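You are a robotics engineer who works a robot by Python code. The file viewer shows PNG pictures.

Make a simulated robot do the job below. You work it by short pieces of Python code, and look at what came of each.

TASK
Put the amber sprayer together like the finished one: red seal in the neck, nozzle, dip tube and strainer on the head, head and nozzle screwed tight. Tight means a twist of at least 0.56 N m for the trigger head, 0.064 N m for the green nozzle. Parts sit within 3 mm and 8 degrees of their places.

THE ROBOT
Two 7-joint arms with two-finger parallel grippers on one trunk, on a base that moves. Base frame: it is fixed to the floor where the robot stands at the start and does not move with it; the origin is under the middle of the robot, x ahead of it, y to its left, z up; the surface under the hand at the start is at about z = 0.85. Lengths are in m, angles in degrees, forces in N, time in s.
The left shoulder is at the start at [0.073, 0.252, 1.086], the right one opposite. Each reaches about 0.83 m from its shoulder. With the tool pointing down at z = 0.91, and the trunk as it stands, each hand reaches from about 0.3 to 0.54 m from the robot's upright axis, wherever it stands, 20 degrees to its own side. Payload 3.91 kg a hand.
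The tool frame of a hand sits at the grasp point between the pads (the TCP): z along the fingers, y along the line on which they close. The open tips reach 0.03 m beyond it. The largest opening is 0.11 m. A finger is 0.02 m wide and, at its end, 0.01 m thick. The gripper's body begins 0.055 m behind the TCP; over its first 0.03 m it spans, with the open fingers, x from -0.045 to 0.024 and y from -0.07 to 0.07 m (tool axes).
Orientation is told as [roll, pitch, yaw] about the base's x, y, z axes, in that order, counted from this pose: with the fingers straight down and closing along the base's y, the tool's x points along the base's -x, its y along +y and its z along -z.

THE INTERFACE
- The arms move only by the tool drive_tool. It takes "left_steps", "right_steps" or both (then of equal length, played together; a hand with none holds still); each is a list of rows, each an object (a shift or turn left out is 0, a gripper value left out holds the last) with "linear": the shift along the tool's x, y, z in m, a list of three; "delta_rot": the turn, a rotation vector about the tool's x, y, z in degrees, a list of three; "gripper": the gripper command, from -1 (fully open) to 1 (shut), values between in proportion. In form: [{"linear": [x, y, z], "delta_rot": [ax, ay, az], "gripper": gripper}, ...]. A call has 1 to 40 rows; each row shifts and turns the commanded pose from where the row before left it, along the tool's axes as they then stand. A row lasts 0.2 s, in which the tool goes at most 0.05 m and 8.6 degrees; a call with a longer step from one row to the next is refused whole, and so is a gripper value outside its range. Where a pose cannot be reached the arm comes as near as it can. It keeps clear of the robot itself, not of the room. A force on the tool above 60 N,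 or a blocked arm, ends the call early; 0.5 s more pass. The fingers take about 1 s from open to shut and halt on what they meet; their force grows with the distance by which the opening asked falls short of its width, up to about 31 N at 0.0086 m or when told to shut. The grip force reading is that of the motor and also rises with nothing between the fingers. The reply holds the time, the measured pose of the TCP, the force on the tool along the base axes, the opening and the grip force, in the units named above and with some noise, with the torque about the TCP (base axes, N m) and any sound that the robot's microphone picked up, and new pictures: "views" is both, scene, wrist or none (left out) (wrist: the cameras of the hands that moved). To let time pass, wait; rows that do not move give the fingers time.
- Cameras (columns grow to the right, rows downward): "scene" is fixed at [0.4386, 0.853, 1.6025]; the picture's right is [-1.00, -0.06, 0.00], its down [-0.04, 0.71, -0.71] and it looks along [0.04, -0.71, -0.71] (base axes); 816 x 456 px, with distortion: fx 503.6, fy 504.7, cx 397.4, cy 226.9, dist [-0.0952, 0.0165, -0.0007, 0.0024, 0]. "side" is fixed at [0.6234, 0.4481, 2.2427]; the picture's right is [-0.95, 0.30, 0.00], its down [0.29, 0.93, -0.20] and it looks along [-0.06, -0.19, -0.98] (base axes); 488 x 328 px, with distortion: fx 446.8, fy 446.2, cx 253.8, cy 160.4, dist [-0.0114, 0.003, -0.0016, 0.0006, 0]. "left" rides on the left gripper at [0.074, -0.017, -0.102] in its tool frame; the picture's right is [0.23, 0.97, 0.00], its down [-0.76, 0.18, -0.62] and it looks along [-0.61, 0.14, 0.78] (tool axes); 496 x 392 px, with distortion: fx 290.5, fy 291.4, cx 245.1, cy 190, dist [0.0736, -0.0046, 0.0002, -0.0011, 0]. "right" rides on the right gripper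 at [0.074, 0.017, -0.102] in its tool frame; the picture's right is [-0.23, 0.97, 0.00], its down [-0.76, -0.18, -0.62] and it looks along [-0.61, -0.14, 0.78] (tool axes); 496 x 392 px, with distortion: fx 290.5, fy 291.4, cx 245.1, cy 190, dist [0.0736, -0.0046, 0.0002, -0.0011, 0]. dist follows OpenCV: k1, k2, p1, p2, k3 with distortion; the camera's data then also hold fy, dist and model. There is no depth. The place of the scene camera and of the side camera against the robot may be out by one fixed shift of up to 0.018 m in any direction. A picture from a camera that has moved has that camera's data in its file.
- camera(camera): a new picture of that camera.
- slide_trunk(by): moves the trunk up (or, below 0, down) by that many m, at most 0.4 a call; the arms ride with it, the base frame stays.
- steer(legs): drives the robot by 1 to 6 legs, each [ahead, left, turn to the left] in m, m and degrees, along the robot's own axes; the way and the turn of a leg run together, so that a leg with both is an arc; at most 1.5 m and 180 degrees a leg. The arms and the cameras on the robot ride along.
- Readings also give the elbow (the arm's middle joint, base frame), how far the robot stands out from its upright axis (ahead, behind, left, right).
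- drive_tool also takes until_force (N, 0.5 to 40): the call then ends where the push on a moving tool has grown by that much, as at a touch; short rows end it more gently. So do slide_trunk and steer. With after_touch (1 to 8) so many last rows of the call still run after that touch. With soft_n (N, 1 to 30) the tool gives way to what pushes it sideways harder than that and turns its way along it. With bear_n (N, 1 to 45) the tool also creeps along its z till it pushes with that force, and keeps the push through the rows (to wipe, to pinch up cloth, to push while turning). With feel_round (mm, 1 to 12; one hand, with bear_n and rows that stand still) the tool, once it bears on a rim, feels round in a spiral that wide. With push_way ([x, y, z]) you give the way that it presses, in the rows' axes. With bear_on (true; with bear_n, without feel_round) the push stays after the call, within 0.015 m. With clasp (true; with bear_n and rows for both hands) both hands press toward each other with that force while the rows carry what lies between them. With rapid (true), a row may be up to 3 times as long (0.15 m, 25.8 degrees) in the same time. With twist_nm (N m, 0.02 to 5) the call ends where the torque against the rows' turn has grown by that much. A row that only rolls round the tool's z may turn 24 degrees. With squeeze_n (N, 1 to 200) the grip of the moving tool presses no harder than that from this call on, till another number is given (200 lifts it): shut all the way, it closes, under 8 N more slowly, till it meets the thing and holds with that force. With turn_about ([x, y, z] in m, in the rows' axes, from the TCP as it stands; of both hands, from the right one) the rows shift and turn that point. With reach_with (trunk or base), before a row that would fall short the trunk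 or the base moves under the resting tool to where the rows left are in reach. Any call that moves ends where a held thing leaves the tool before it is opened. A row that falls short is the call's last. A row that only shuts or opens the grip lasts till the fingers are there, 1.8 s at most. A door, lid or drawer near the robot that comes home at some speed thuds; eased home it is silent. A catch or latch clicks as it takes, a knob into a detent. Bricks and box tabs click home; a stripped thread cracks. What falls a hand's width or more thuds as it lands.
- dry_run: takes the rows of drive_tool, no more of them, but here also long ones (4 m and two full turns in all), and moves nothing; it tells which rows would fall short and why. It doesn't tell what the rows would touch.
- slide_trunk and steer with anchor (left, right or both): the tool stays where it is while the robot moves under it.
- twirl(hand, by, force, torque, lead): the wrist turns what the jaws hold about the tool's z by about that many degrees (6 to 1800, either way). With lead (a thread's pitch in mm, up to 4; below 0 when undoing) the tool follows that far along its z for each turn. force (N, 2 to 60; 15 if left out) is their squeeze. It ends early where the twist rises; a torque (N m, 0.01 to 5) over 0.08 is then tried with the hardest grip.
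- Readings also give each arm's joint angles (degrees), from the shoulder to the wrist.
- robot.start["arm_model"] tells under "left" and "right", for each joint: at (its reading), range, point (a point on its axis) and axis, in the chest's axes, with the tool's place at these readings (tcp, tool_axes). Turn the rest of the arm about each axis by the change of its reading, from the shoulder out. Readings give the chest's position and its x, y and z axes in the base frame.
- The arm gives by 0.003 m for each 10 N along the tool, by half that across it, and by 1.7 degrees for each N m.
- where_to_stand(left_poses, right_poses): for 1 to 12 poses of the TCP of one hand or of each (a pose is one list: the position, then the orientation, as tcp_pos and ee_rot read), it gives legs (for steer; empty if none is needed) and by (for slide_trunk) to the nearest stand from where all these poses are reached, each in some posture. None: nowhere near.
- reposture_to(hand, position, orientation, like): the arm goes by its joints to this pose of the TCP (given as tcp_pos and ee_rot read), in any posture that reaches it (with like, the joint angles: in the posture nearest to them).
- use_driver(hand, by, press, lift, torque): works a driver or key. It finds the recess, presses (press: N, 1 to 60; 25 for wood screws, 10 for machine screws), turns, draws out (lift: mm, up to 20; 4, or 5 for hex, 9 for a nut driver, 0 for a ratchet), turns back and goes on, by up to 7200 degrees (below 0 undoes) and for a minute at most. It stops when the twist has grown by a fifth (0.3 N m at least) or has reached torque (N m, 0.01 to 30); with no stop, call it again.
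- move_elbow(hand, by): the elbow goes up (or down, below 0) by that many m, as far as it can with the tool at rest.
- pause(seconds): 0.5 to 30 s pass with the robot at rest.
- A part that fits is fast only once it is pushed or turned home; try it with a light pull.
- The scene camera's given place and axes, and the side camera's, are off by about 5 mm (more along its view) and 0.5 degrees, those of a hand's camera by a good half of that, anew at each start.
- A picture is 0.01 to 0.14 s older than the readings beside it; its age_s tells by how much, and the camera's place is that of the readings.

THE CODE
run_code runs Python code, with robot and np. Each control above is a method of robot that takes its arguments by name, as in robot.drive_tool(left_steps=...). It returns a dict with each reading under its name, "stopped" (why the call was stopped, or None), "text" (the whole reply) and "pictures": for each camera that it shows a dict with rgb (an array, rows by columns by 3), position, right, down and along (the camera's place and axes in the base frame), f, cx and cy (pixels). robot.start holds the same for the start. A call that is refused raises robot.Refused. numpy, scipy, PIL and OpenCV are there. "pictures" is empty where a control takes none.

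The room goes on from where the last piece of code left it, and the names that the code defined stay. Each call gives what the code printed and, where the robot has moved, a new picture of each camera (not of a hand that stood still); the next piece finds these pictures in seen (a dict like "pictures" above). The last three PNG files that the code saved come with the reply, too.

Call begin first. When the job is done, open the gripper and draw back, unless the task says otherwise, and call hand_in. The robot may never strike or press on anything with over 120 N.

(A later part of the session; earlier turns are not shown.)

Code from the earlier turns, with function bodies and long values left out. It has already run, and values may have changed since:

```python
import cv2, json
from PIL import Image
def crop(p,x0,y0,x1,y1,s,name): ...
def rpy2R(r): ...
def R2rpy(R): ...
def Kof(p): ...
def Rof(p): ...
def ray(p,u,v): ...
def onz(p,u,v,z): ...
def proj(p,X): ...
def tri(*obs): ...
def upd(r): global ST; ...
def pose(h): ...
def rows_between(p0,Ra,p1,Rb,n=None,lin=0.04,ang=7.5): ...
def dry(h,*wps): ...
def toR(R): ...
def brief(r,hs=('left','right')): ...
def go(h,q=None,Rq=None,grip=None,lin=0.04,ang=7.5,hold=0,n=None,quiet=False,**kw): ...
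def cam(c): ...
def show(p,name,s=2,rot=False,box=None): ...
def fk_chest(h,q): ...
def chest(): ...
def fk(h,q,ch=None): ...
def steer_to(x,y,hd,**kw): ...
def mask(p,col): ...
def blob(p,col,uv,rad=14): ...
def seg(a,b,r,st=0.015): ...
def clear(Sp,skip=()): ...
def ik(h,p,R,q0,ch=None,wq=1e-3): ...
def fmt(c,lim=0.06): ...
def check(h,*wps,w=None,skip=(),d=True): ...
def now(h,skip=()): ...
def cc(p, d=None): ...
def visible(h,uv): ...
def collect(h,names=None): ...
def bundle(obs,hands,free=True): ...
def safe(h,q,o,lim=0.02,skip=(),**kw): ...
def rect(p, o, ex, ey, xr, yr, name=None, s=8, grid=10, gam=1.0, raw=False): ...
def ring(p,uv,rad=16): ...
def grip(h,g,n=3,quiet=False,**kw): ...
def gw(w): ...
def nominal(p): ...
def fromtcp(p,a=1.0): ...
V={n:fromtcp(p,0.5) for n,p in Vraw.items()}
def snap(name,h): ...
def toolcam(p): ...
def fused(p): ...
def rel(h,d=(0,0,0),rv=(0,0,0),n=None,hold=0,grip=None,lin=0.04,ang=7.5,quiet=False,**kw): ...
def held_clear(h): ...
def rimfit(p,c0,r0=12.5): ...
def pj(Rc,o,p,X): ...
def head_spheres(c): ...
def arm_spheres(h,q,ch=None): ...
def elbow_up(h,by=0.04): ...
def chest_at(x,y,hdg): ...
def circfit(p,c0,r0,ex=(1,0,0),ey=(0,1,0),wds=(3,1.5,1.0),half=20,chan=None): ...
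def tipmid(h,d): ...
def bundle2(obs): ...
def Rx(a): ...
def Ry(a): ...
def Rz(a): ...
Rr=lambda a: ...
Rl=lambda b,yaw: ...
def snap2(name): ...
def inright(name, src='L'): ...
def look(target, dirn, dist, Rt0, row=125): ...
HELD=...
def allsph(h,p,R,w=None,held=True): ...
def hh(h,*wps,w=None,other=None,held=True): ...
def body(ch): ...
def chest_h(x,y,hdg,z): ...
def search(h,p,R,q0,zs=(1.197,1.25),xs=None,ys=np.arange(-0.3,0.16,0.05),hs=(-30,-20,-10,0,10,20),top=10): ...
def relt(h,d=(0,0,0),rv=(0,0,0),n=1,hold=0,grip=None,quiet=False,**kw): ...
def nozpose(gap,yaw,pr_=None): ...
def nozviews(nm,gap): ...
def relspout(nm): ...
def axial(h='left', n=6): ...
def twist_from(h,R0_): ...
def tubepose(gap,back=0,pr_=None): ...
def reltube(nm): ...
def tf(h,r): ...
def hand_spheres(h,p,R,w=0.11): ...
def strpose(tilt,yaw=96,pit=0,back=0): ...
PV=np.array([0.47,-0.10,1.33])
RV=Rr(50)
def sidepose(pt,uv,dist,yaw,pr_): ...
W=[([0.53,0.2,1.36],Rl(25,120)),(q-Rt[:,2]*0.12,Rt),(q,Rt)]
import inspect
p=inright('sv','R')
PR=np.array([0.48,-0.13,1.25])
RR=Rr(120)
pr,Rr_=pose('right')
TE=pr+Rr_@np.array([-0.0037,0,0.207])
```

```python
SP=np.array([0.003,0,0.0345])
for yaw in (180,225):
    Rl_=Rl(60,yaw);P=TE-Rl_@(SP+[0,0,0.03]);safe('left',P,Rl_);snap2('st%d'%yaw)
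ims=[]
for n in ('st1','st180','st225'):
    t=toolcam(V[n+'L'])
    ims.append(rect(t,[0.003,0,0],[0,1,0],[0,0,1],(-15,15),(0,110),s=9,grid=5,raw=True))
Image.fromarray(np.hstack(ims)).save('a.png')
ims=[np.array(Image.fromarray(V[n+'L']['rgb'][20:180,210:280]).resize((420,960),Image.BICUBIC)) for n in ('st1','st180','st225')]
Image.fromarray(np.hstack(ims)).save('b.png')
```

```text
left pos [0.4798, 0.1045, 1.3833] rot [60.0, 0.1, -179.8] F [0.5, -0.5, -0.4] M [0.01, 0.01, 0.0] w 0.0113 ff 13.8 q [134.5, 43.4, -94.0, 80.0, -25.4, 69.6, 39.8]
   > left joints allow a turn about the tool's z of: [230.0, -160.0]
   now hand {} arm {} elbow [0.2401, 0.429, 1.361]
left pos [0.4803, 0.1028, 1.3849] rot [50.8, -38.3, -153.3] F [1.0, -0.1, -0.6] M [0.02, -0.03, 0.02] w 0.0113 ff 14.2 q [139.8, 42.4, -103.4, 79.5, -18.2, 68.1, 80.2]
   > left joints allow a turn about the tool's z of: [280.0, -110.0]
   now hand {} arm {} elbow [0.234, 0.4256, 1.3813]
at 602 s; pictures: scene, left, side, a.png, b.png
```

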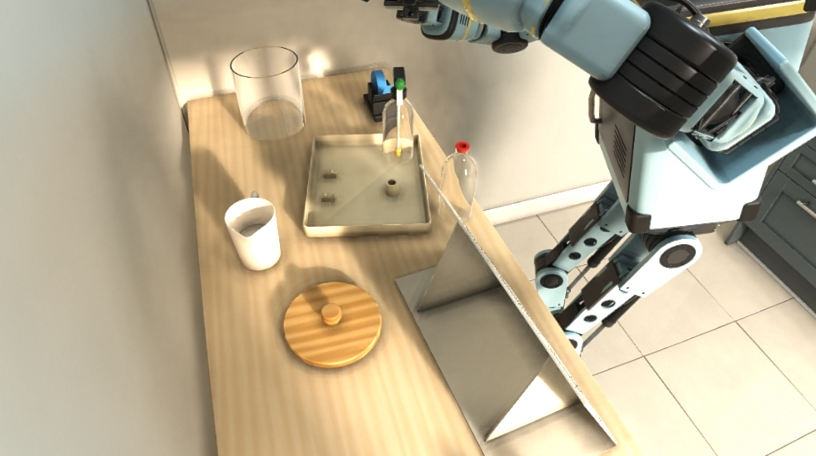

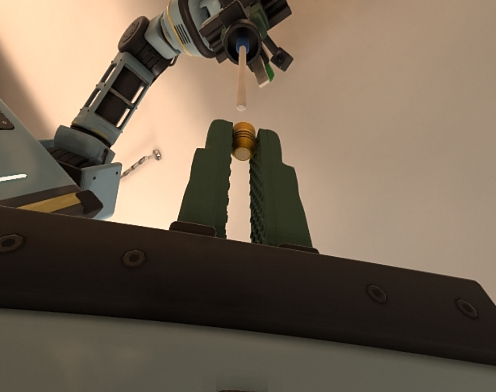

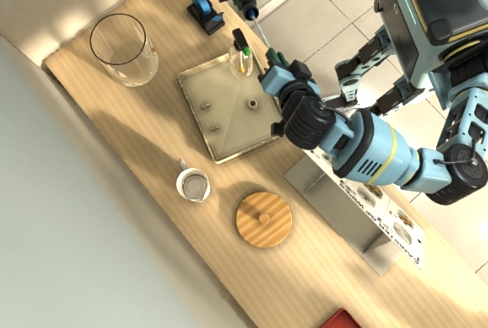

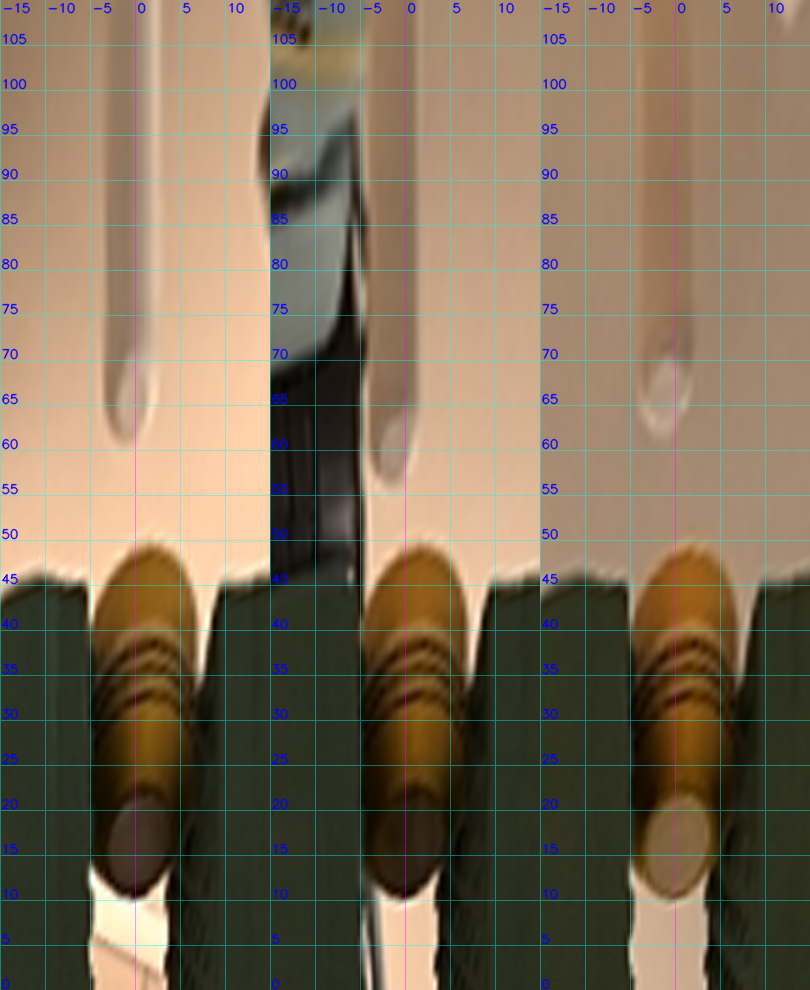

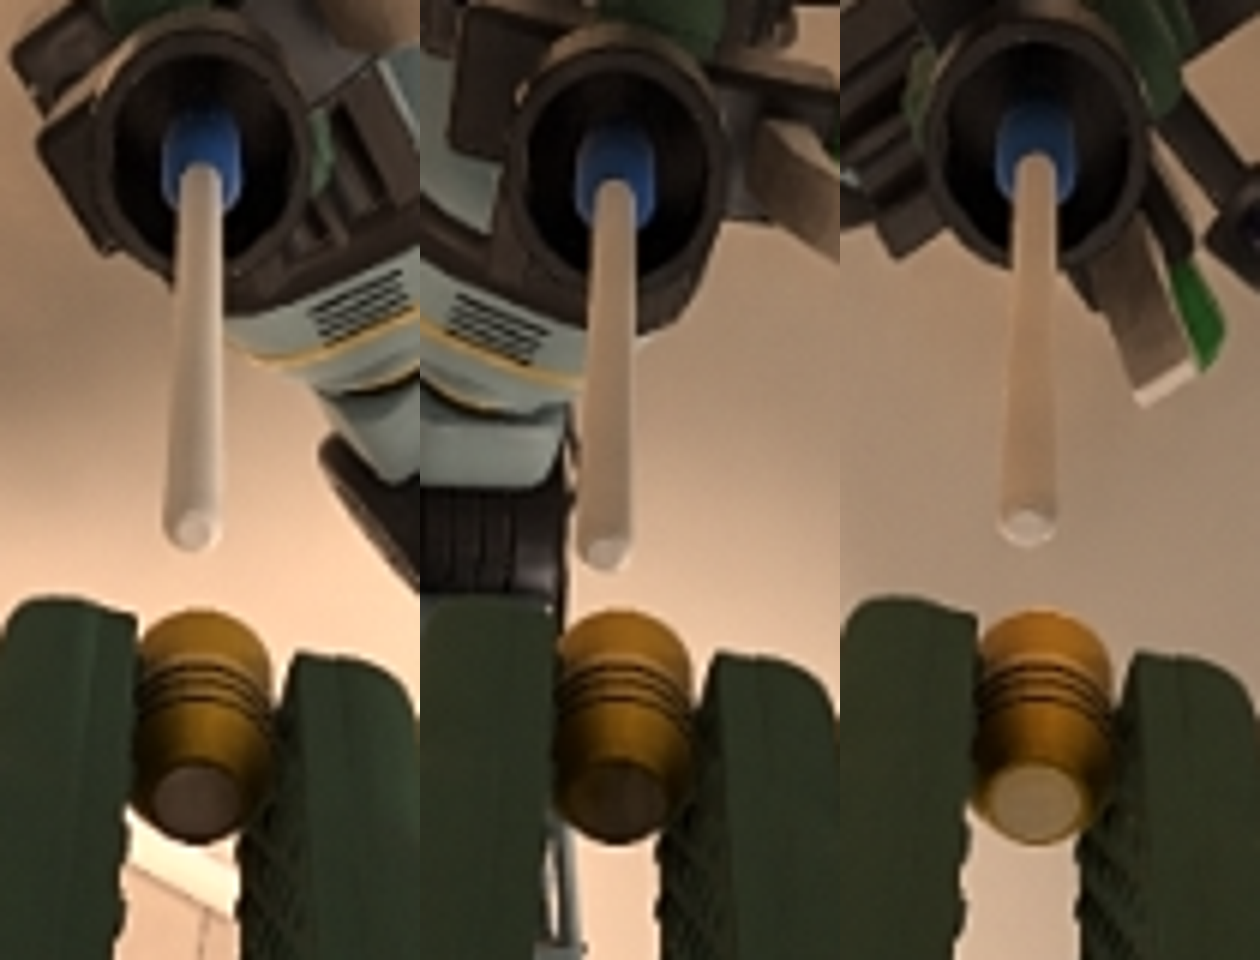

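```python
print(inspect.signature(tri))
uv={'st1':(241.9,107.4),'st180':(240.25,111.4),'st225':(240.9,106.75)}
A=np.zeros((3,3));b=np.zeros(3);rays=[]
for n,(u,v) in uv.items():
    o,d=ray(cc(V[n+'L']),u,v);M=np.eye(3)-np.outer(d,d);A+=M;b+=M@o;rays.append((o,d))
X=np.linalg.solve(A,b);print(X,[round(np.linalg.norm(np.cross(X-o,d))*1000,2) for o,d in rays])
for n in uv:
    p,R=fused(V[n+'L']);p2,R2=fused(V[n+'R']);print(n,'in left',R.T@(X-p)*1000,'in right',R2.T@(X-p2)*1000,'axis',R.T@R2[:,2])
# strainer: closed end centre and mouth
t=toolcam(V['st225L'])
o,d=ray(t,210+(1035-840+0.5)/6-0.5,20+800.5/6-0.5);print('closed end at x=3:',(o+d*(0.003-o[0])/d[0])*1000)
im=np.array(Image.fromarray(V['st225L']['rgb'][90:170,220:270]).resize((600,960),Image.BICUBIC))
def drawc(im,t,c,r,x0,y0,s,col=(0,255,0)):
    P=np.array([proj(t,np.array(c)+r*np.array([np.cos(a),np.sin(a),0])) for a in np.radians(np.arange(0,360,10))])
    for q in P: cv2.circle(im,(int(round((q[0]-x0+0.5)*s)),int(round((q[1]-y0+0.5)*s))),2,col,-1)
drawc(im,t,[0.003,0.0003,0.0345],0.006,220,90,12);drawc(im,t,[0.003,0.0002,0.0165],0.004,220,90,12)
Image.fromarray(im).save('a.png')
```

```text
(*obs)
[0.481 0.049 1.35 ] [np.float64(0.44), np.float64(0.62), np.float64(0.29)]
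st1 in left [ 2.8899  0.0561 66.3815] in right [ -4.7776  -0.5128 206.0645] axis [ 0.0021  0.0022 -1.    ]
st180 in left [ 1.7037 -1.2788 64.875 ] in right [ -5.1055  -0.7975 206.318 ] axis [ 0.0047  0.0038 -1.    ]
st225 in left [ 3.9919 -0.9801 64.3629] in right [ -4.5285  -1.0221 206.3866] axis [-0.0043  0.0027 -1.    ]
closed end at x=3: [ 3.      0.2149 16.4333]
at 602 s; pictures: a.png
```

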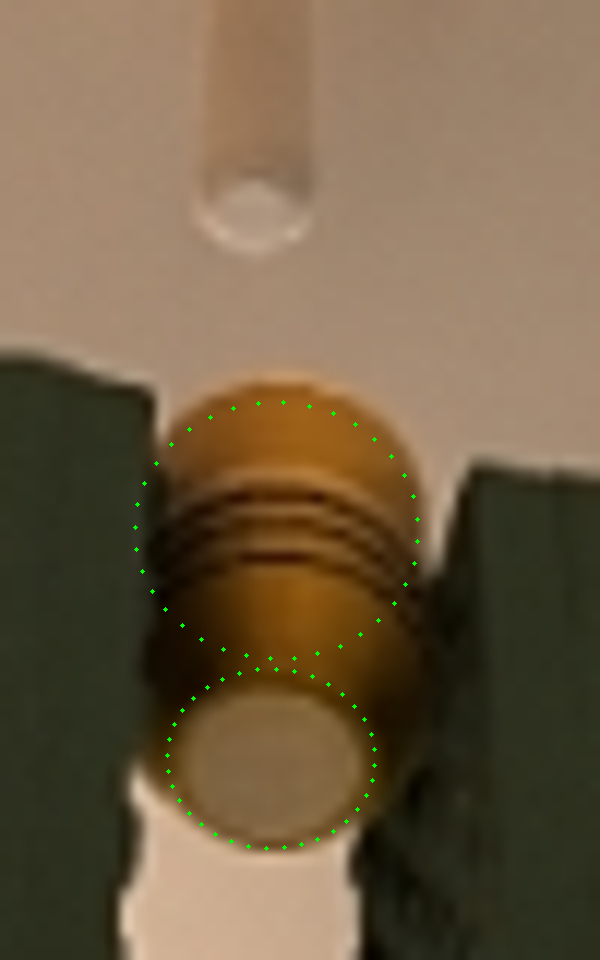

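```python
SP=np.array([0.0035,0.0006,0.035])
relt('left',[0.0005,-0.0016,0.021],n=3,hold=2)
snap2('st4')
def tubeview(n,name='a.png'):
    t=toolcam(V[n+'L']);p,R=fused(V[n+'L']);p2,R2=fused(V[n+'R'])
    e=R.T@(p2+R2@np.array([-0.0048,-0.0008,0.2063])-p);print('predicted tube end in left',e*1000)
    a=rect(t,[SP[0],0,0],[0,1,0],[0,0,1],(-15,15),(10,90),s=12,grid=5,raw=True)
    b=np.array(Image.fromarray(V[n+'L']['rgb'][90:170,220:270]).resize((600,960),Image.BICUBIC));drawc(b,t,e,0.003,220,90,12);drawc(b,t,[SP[0],SP[1],e[2]],0.003,220,90,12,(0,0,255))
    c=np.array(Image.fromarray(V[n+'R']['rgb'][10:90,220:270]).resize((600,960),Image.BICUBIC))
    Image.fromarray(np.hstack([a,b,c])).save(name)
tubeview('st4')
```

```text
left pos [0.4786, 0.0862, 1.3728] rot [51.0, -38.1, -153.5] F [-0.5, 0.0, -0.4] M [0.0, -0.02, -0.03] w 0.0113 ff 14.2 q [141.3, 41.9, -103.1, 82.2, -18.7, 65.1, 81.4]
   > left joints allow a turn about the tool's z of: [280.0, -120.0]
predicted tube end in left [ 3.3772  1.5418 43.1206]
at 603 s; pictures: scene, left, side, a.png
```

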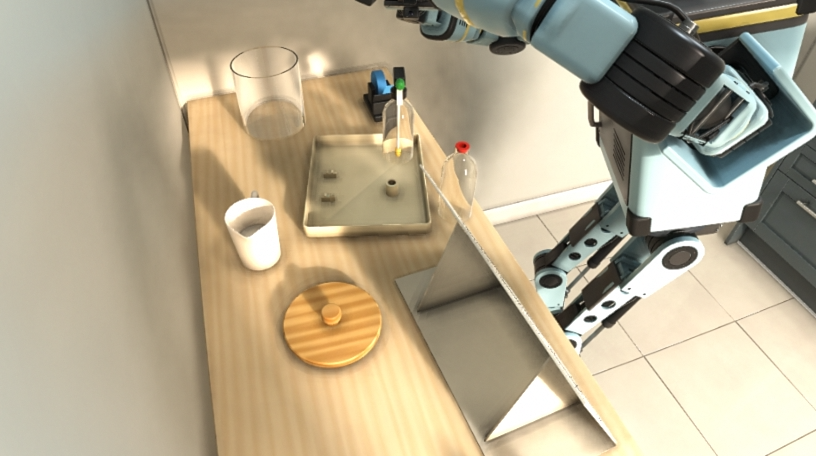

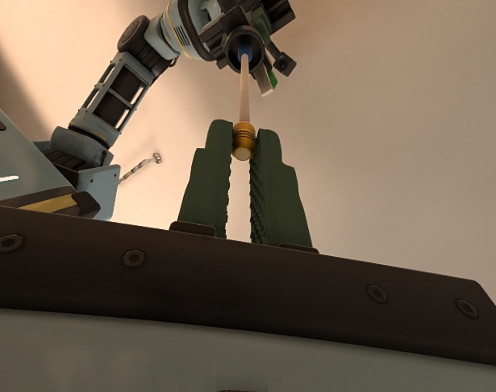

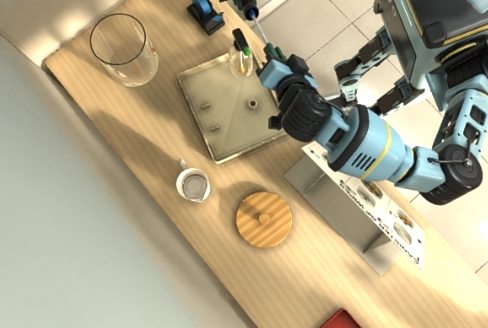

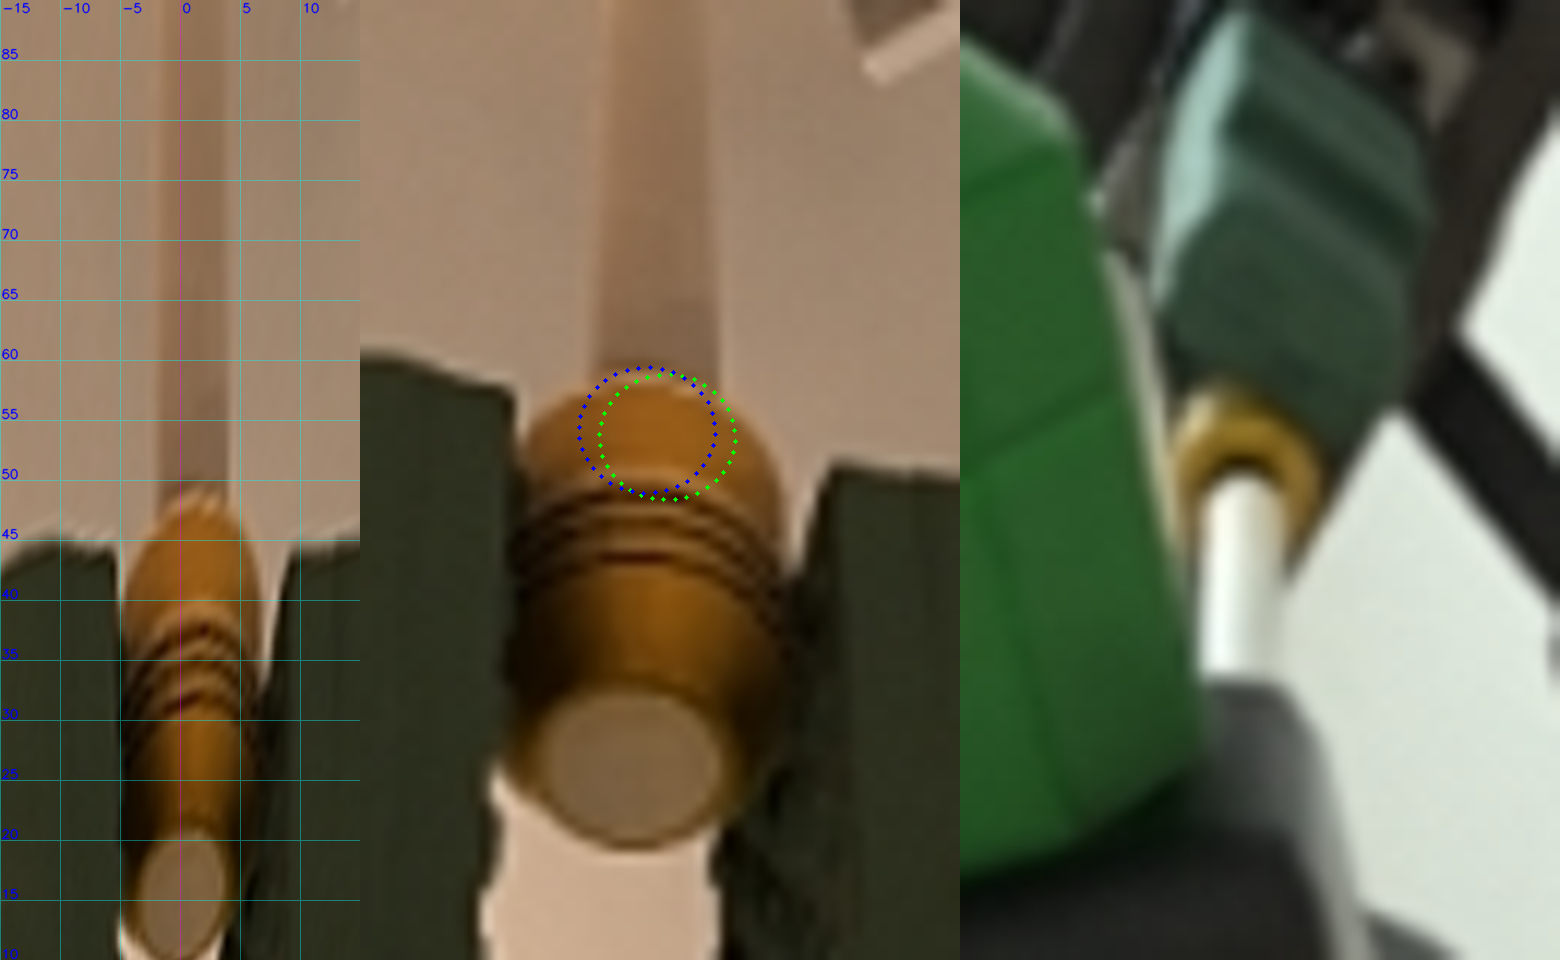

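```python
relt('left',[0,0.0004,0.004],n=2,hold=2)
def gap():
    p,R=pose('left');p2,R2=pose('right');return (R.T@(p2+R2@np.array([-0.0048,-0.0008,0.2063])-p)-SP)*1000
print(gap())
r=relt('left',[0,0,0.010],n=10,until_force=2.5)
print(r['text'][:600]);print(gap())
axial('left',2)
snap2('st5');tubeview('st5')
```

```text
left pos [0.4782, 0.0821, 1.3694] rot [51.0, -38.1, -153.5] F [-0.1, -0.5, 0.1] M [0.01, 0.02, 0.03] w 0.0113 ff 14.4 q [141.1, 41.6, -103.1, 82.4, -18.8, 64.5, 81.4]
   > left joints allow a turn about the tool's z of: [280.0, -120.0]
[-0.927   0.0717  3.2234]
left pos [0.4786, 0.0728, 1.3671] rot [51.0, -38.1, -153.5] F [-1.0, -0.1, 0.0] M [-0.03, -0.01, -0.02] w 0.0113 ff 14.2 q [140.7, 40.9, -103.1, 83.0, -19.0, 63.2, 81.6]
   > left joints allow a turn about the tool's z of: [280.0, -120.0]
t: 606.1
left_tcp_pos: [0.4786, 0.0728, 1.3671]
left_ee_rot: [51.0, -38.1, -153.5]
left_force: [-1.0, -0.1, 0.0]
left_moment: [-0.03, -0.01, -0.02]
left_grip_width: 0.0113
left_finger_force: 14.2
left_joint angles: [140.7, 40.9, -103.1, 83.0, -19.0, 63.2, 81.6]
left_elbow: [0.2438, 0.4188, 1.376]
right_tcp_pos: [0.4808, -0.1316, 1.2502]
right_ee_rot: [-179.9, 60.0, 90.0]
right_force: [-0.3, 0.1, -0.1]
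right_moment: [-0.02, -0.02, 0.02]
right_grip_width: 0.0232
right_finger_force: 31.1
right_joint angles: [60.2, 31.5, -33.8, 96.3, -21.0, 47.4, -80.5]
right_elbow: [0.2352, -0.4432, 1.0342]
left 
[ 0.5938 -2.1508 -5.8584]
   tool torque [0.008 0.006 0.007] +- 0.002 force [-0.17  0.23 -0.04] other hand [ 0.014  0.014 -0.   ]
predicted tube end in left [ 4.0242  0.0669 29.8966]
at 607 s; pictures: scene, left, side, a.png
```

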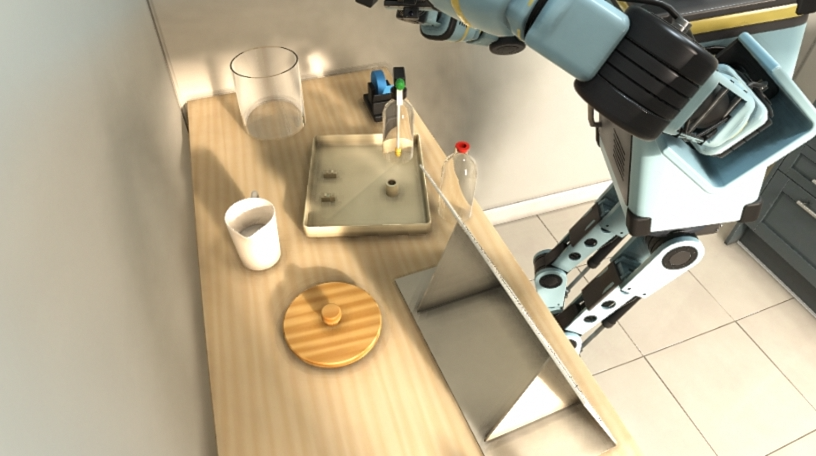

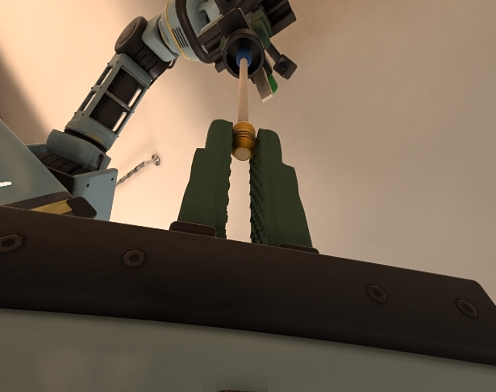

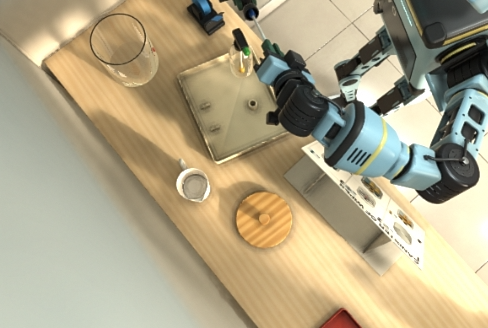

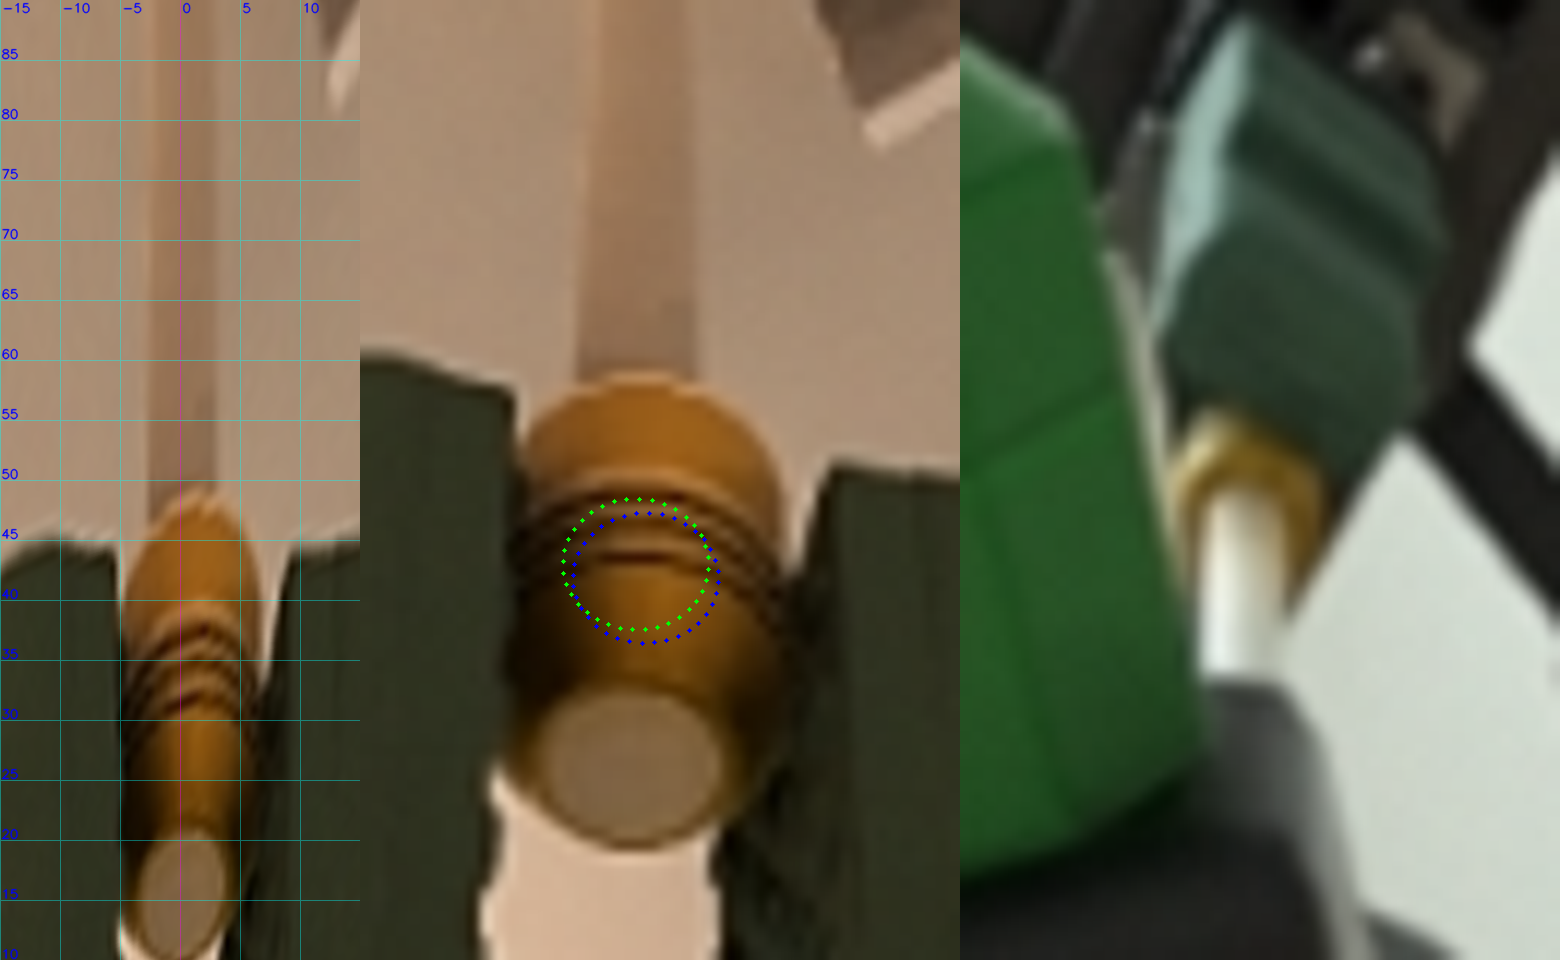

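```python
def sounds(r): return [l for l in r['text'].split('\n') if any(k in l.lower() for k in ('sound','heard','snap','click','crack','stopp'))]
for i in range(14):
    r=relt('left',[0,0,0.0008],n=1,hold=3,quiet=True)
    f=tf('left',r);print(i,gap().round(1),f,r['stopped'],sounds(r))
    if abs(f[2])>4 or sounds(r) or np.hypot(f[0],f[1])>3: break
snap2('st6');tubeview('st6')
```

```text
0 [-0.6 -1.3 -6.6] [-0.12 -0.15 -0.71] None ['heard: snap']
predicted tube end in left [ 3.3552  0.8715 28.9291]
at 608 s; pictures: scene, side, a.png
```

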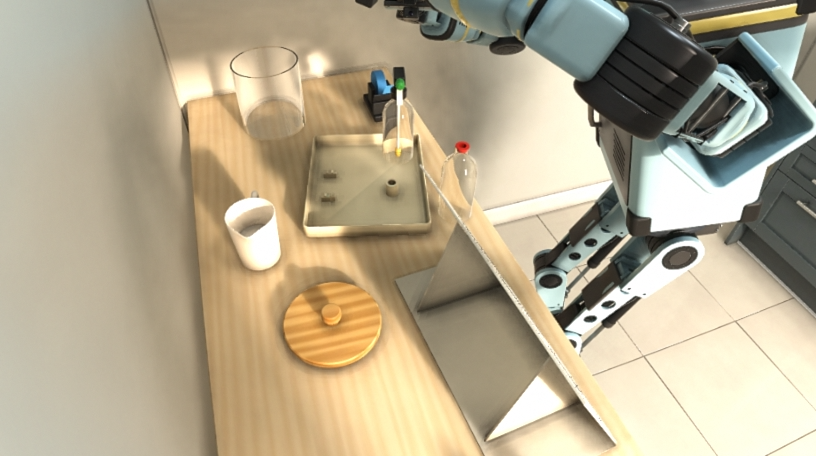

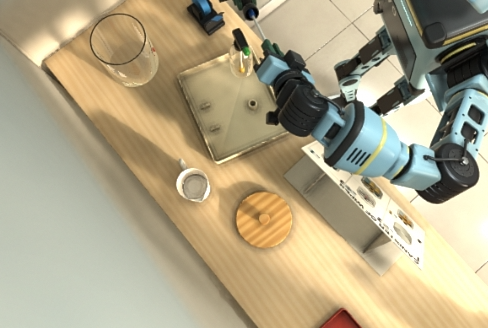

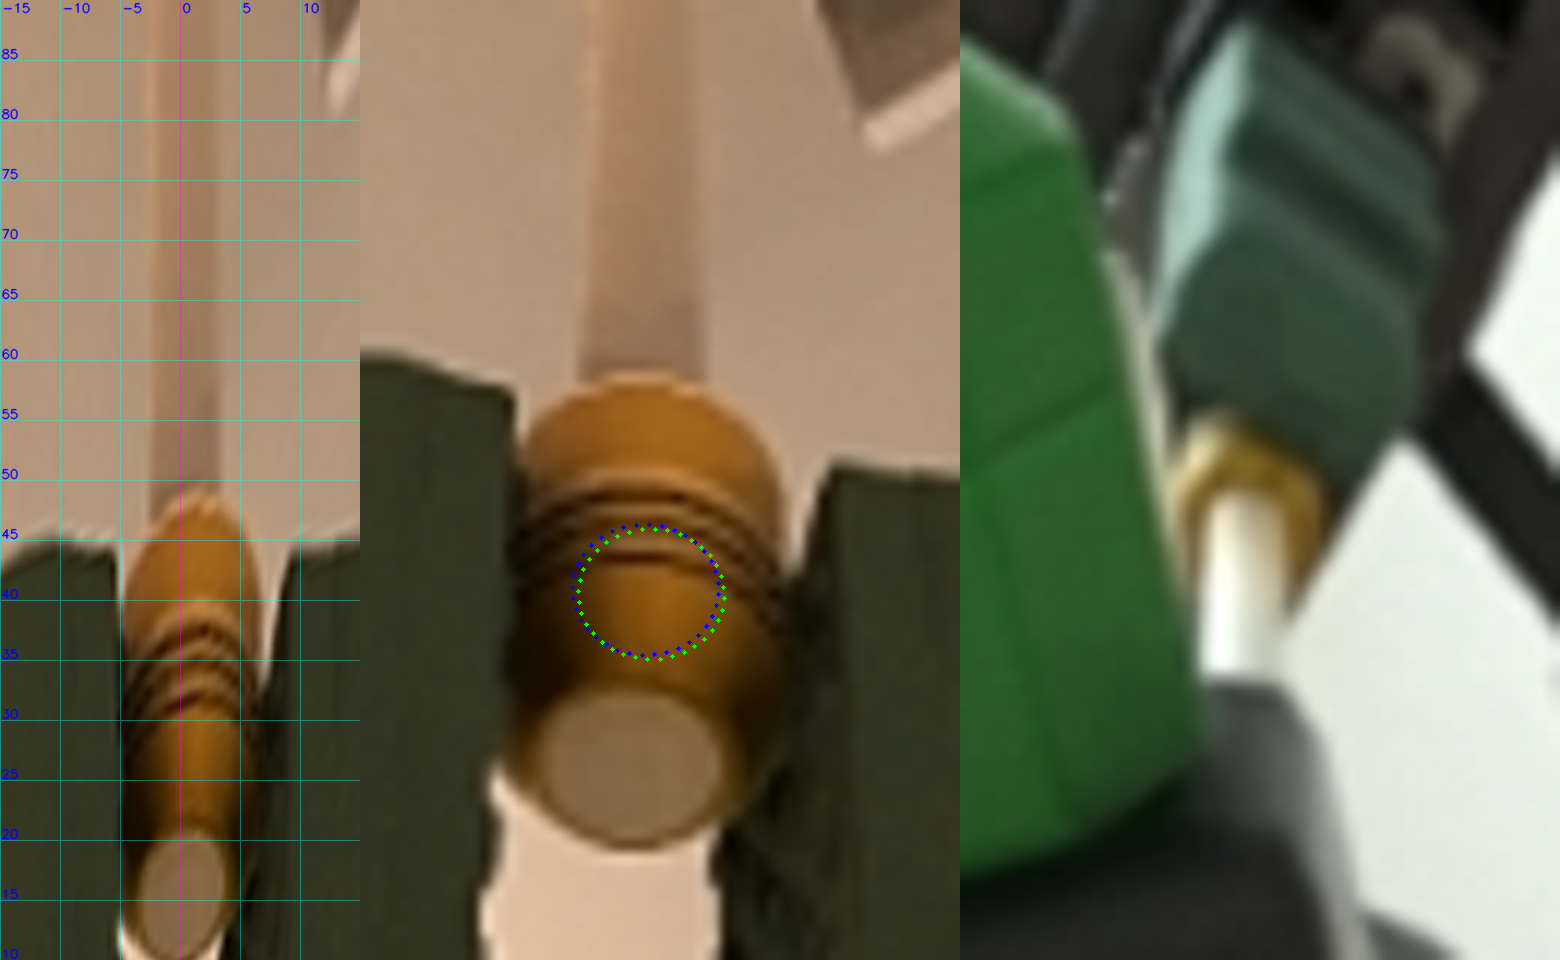

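```python
tot=0
for i in range(10):
    r=relt('left',[0,0,0.0006],n=1,hold=3,quiet=True);tot+=0.0006
    f=tf('left',r);print(i,gap().round(1),f,r['stopped'],sounds(r))
    if abs(f[2])>4.5 or np.hypot(f[0],f[1])>3: break
snap2('st7')
print('pull')
for i in range(16):
    r=relt('left',[0,0,-0.0006],n=1,hold=3,quiet=True);tot-=0.0006
    f=tf('left',r);print(i,round(tot*1000,1),gap().round(1),f,r['stopped'],sounds(r))
    if f[2]>1.5 or tot<-0.003: break
snap2('st8');tubeview('st7');tubeview('st8','b.png')
```

```text
0 [-0.6 -1.5 -6.6] [-0.49 -0.2  -1.37] None []
1 [-0.7 -1.9 -6.8] [ 0.09  0.03 -1.76] None []
2 [-0.6 -2.7 -6.7] [-0.21 -0.13 -3.2 ] None []
3 [-0.6 -3.  -6.6] [-0.21 -0.39 -4.32] None []
4 [-1.7 -0.7 -6.4] [-0.14 -0.23 -5.39] None []
pull
0 2.4 [-2.  -0.8 -6.4] [-0.09  0.23 -4.34] None []
1 1.8 [-1.  -0.2 -7.3] [-0.23 -0.22 -4.06] None []
2 1.2 [-1.  -2.2 -7.3] [-0.22  0.14 -3.49] None []
3 0.6 [-0.6 -3.3 -7.8] [-0.19 -0.06 -1.93] None []
4 0.0 [-0.3 -3.1 -7.8] [-0.07  0.25 -2.06] None []
5 -0.6 [-0.2 -1.7 -6.7] [-0.05  0.02 -0.98] None []
6 -1.2 [-0.7 -0.3 -6.9] [-0.12  0.08 -0.52] None []
7 -1.8 [-0.9 -0.4 -6.8] [-0.18  0.15  0.97] None []
8 -2.4 [-1.  -3.4 -6.9] [-0.32 -0.3   2.5 ] None []
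predicted tube end in left [ 2.7679  0.4439 28.7627]
predicted tube end in left [ 2.9626  0.0193 29.0245]
at 621 s; pictures: scene, side, a.png, b.png
```

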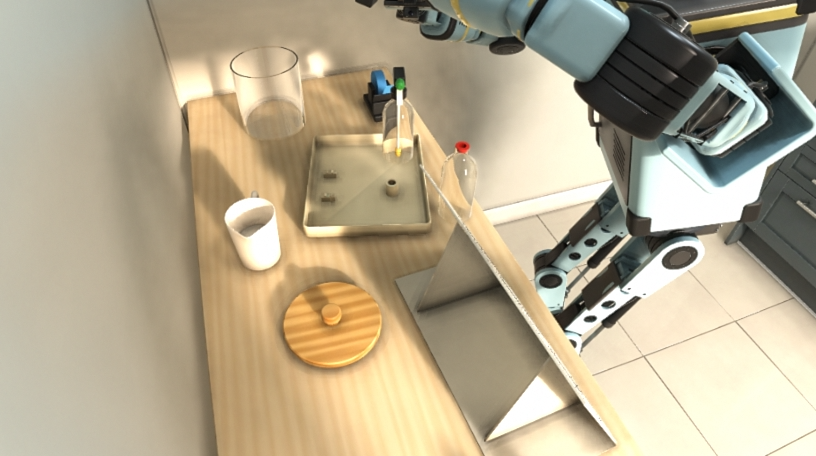

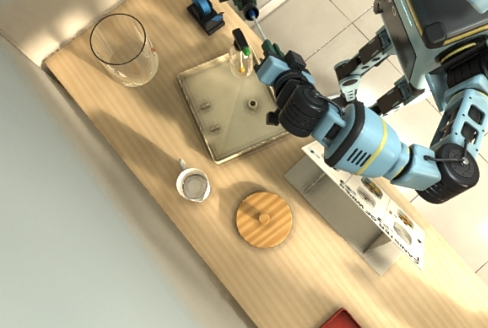

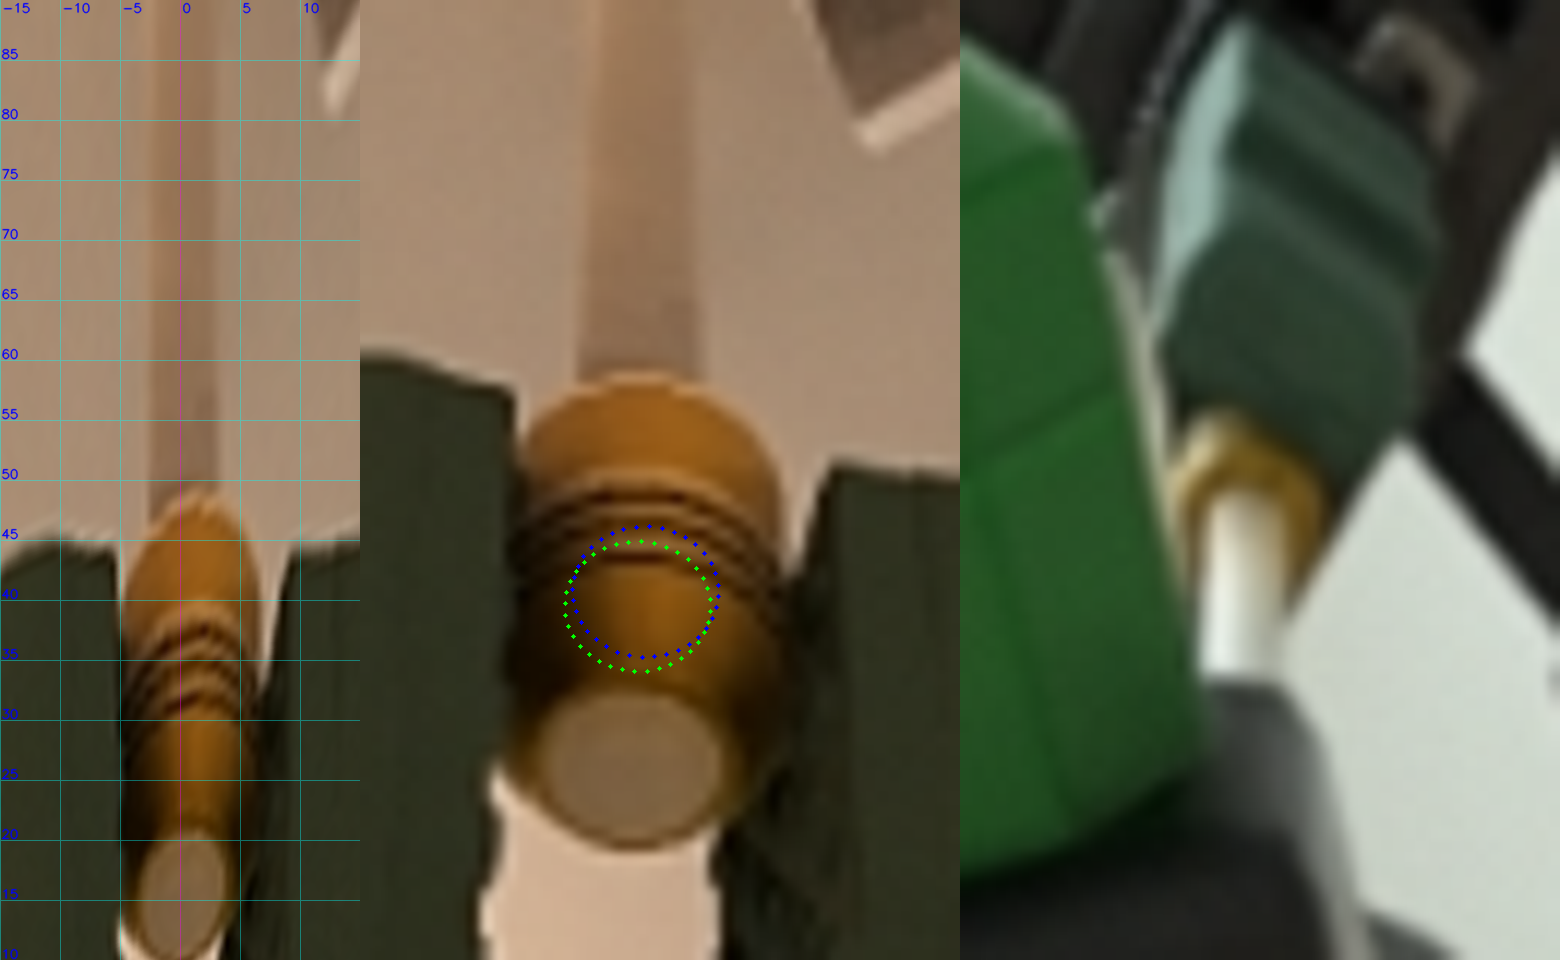

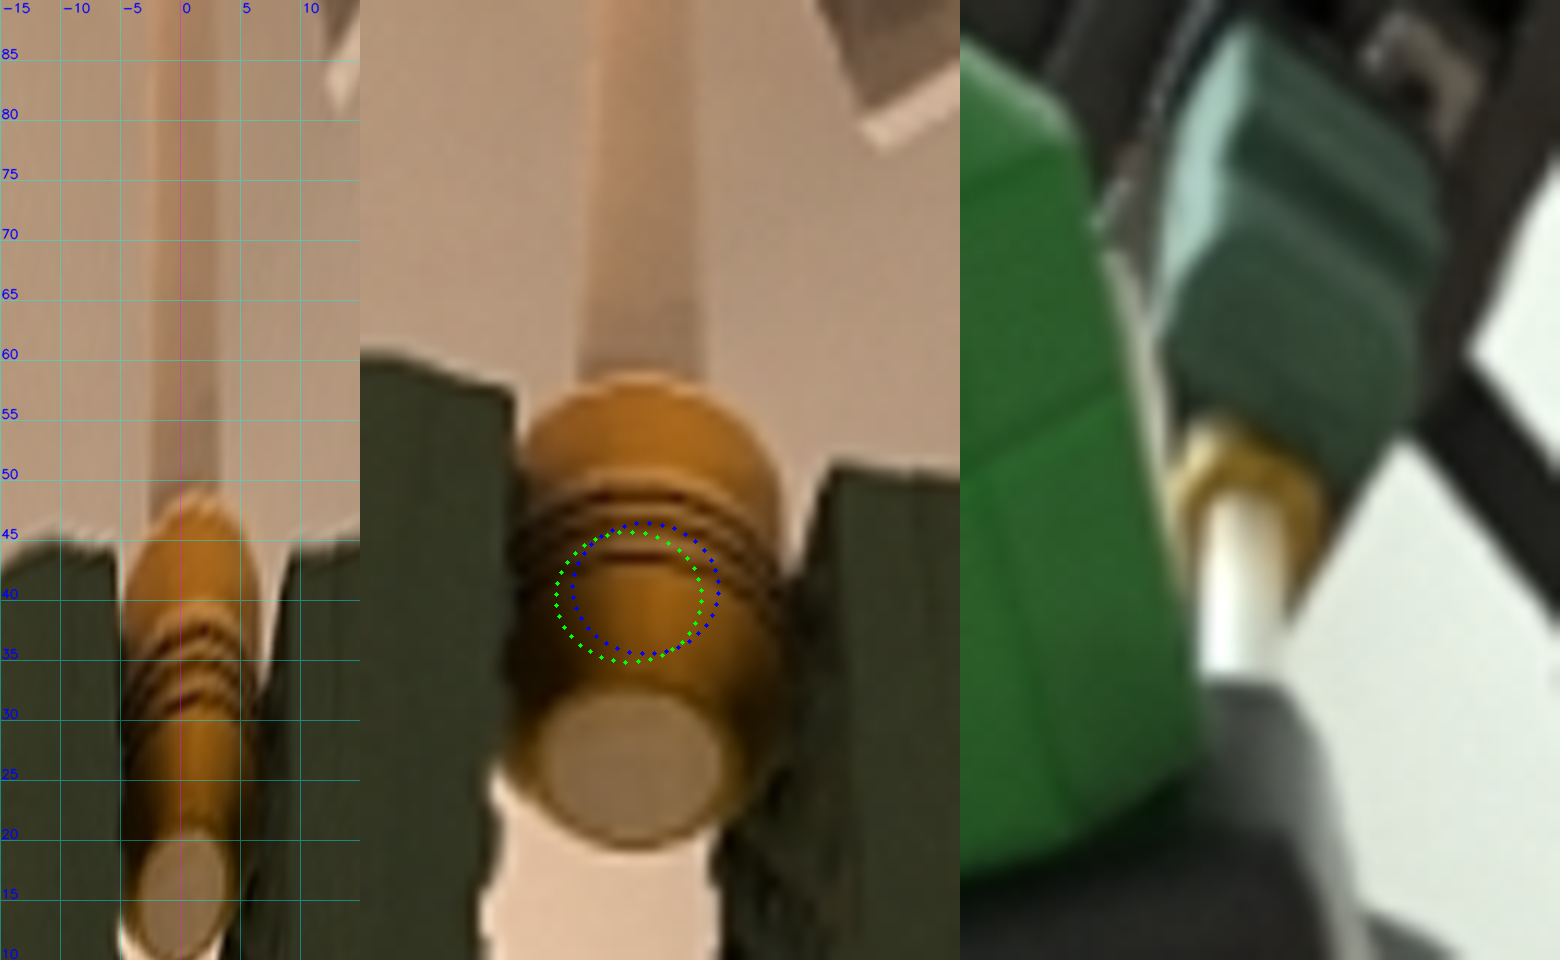

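```python
r=relt('left',[0,0,0.0012],n=1,hold=3,quiet=True);print(tf('left',r))
grip('left',gw(0.04),n=4,squeeze_n=200)
relt('left',[0,0,-0.06],n=3,hold=1)
snap2('st9')
Image.fromarray(V['st9L']['rgb'][:200,150:350]).resize((1000,1000),Image.BICUBIC).save('a.png')
HELD['left']=np.zeros((0,4));HELD['right']=np.vstack([HELD['right'],[[-0.0048,-0.0008,0.206,0.008],[-0.0048,-0.0008,0.213,0.008]]])
```

```text
[-0.04 -0.05  0.69]
left pos [0.479, 0.0736, 1.3656] rot [51.0, -38.1, -153.5] F [-0.2, -0.2, 0.5] M [0.02, -0.05, -0.02] w 0.0405 ff 0.0 q [140.5, 41.0, -102.9, 83.1, -19.1, 63.2, 81.6]
   > left joints allow a turn about the tool's z of: [280.0, -120.0]
left pos [0.4776, 0.1258, 1.3968] rot [51.0, -38.1, -153.6] F [0.5, -0.3, 0.1] M [-0.01, -0.03, 0.0] w 0.0405 ff 0.2 q [142.3, 44.1, -101.5, 77.4, -18.8, 72.6, 81.2]
   > left joints allow a turn about the tool's z of: [280.0, -110.0]
at 625 s; pictures: scene, left, side, a.png
```

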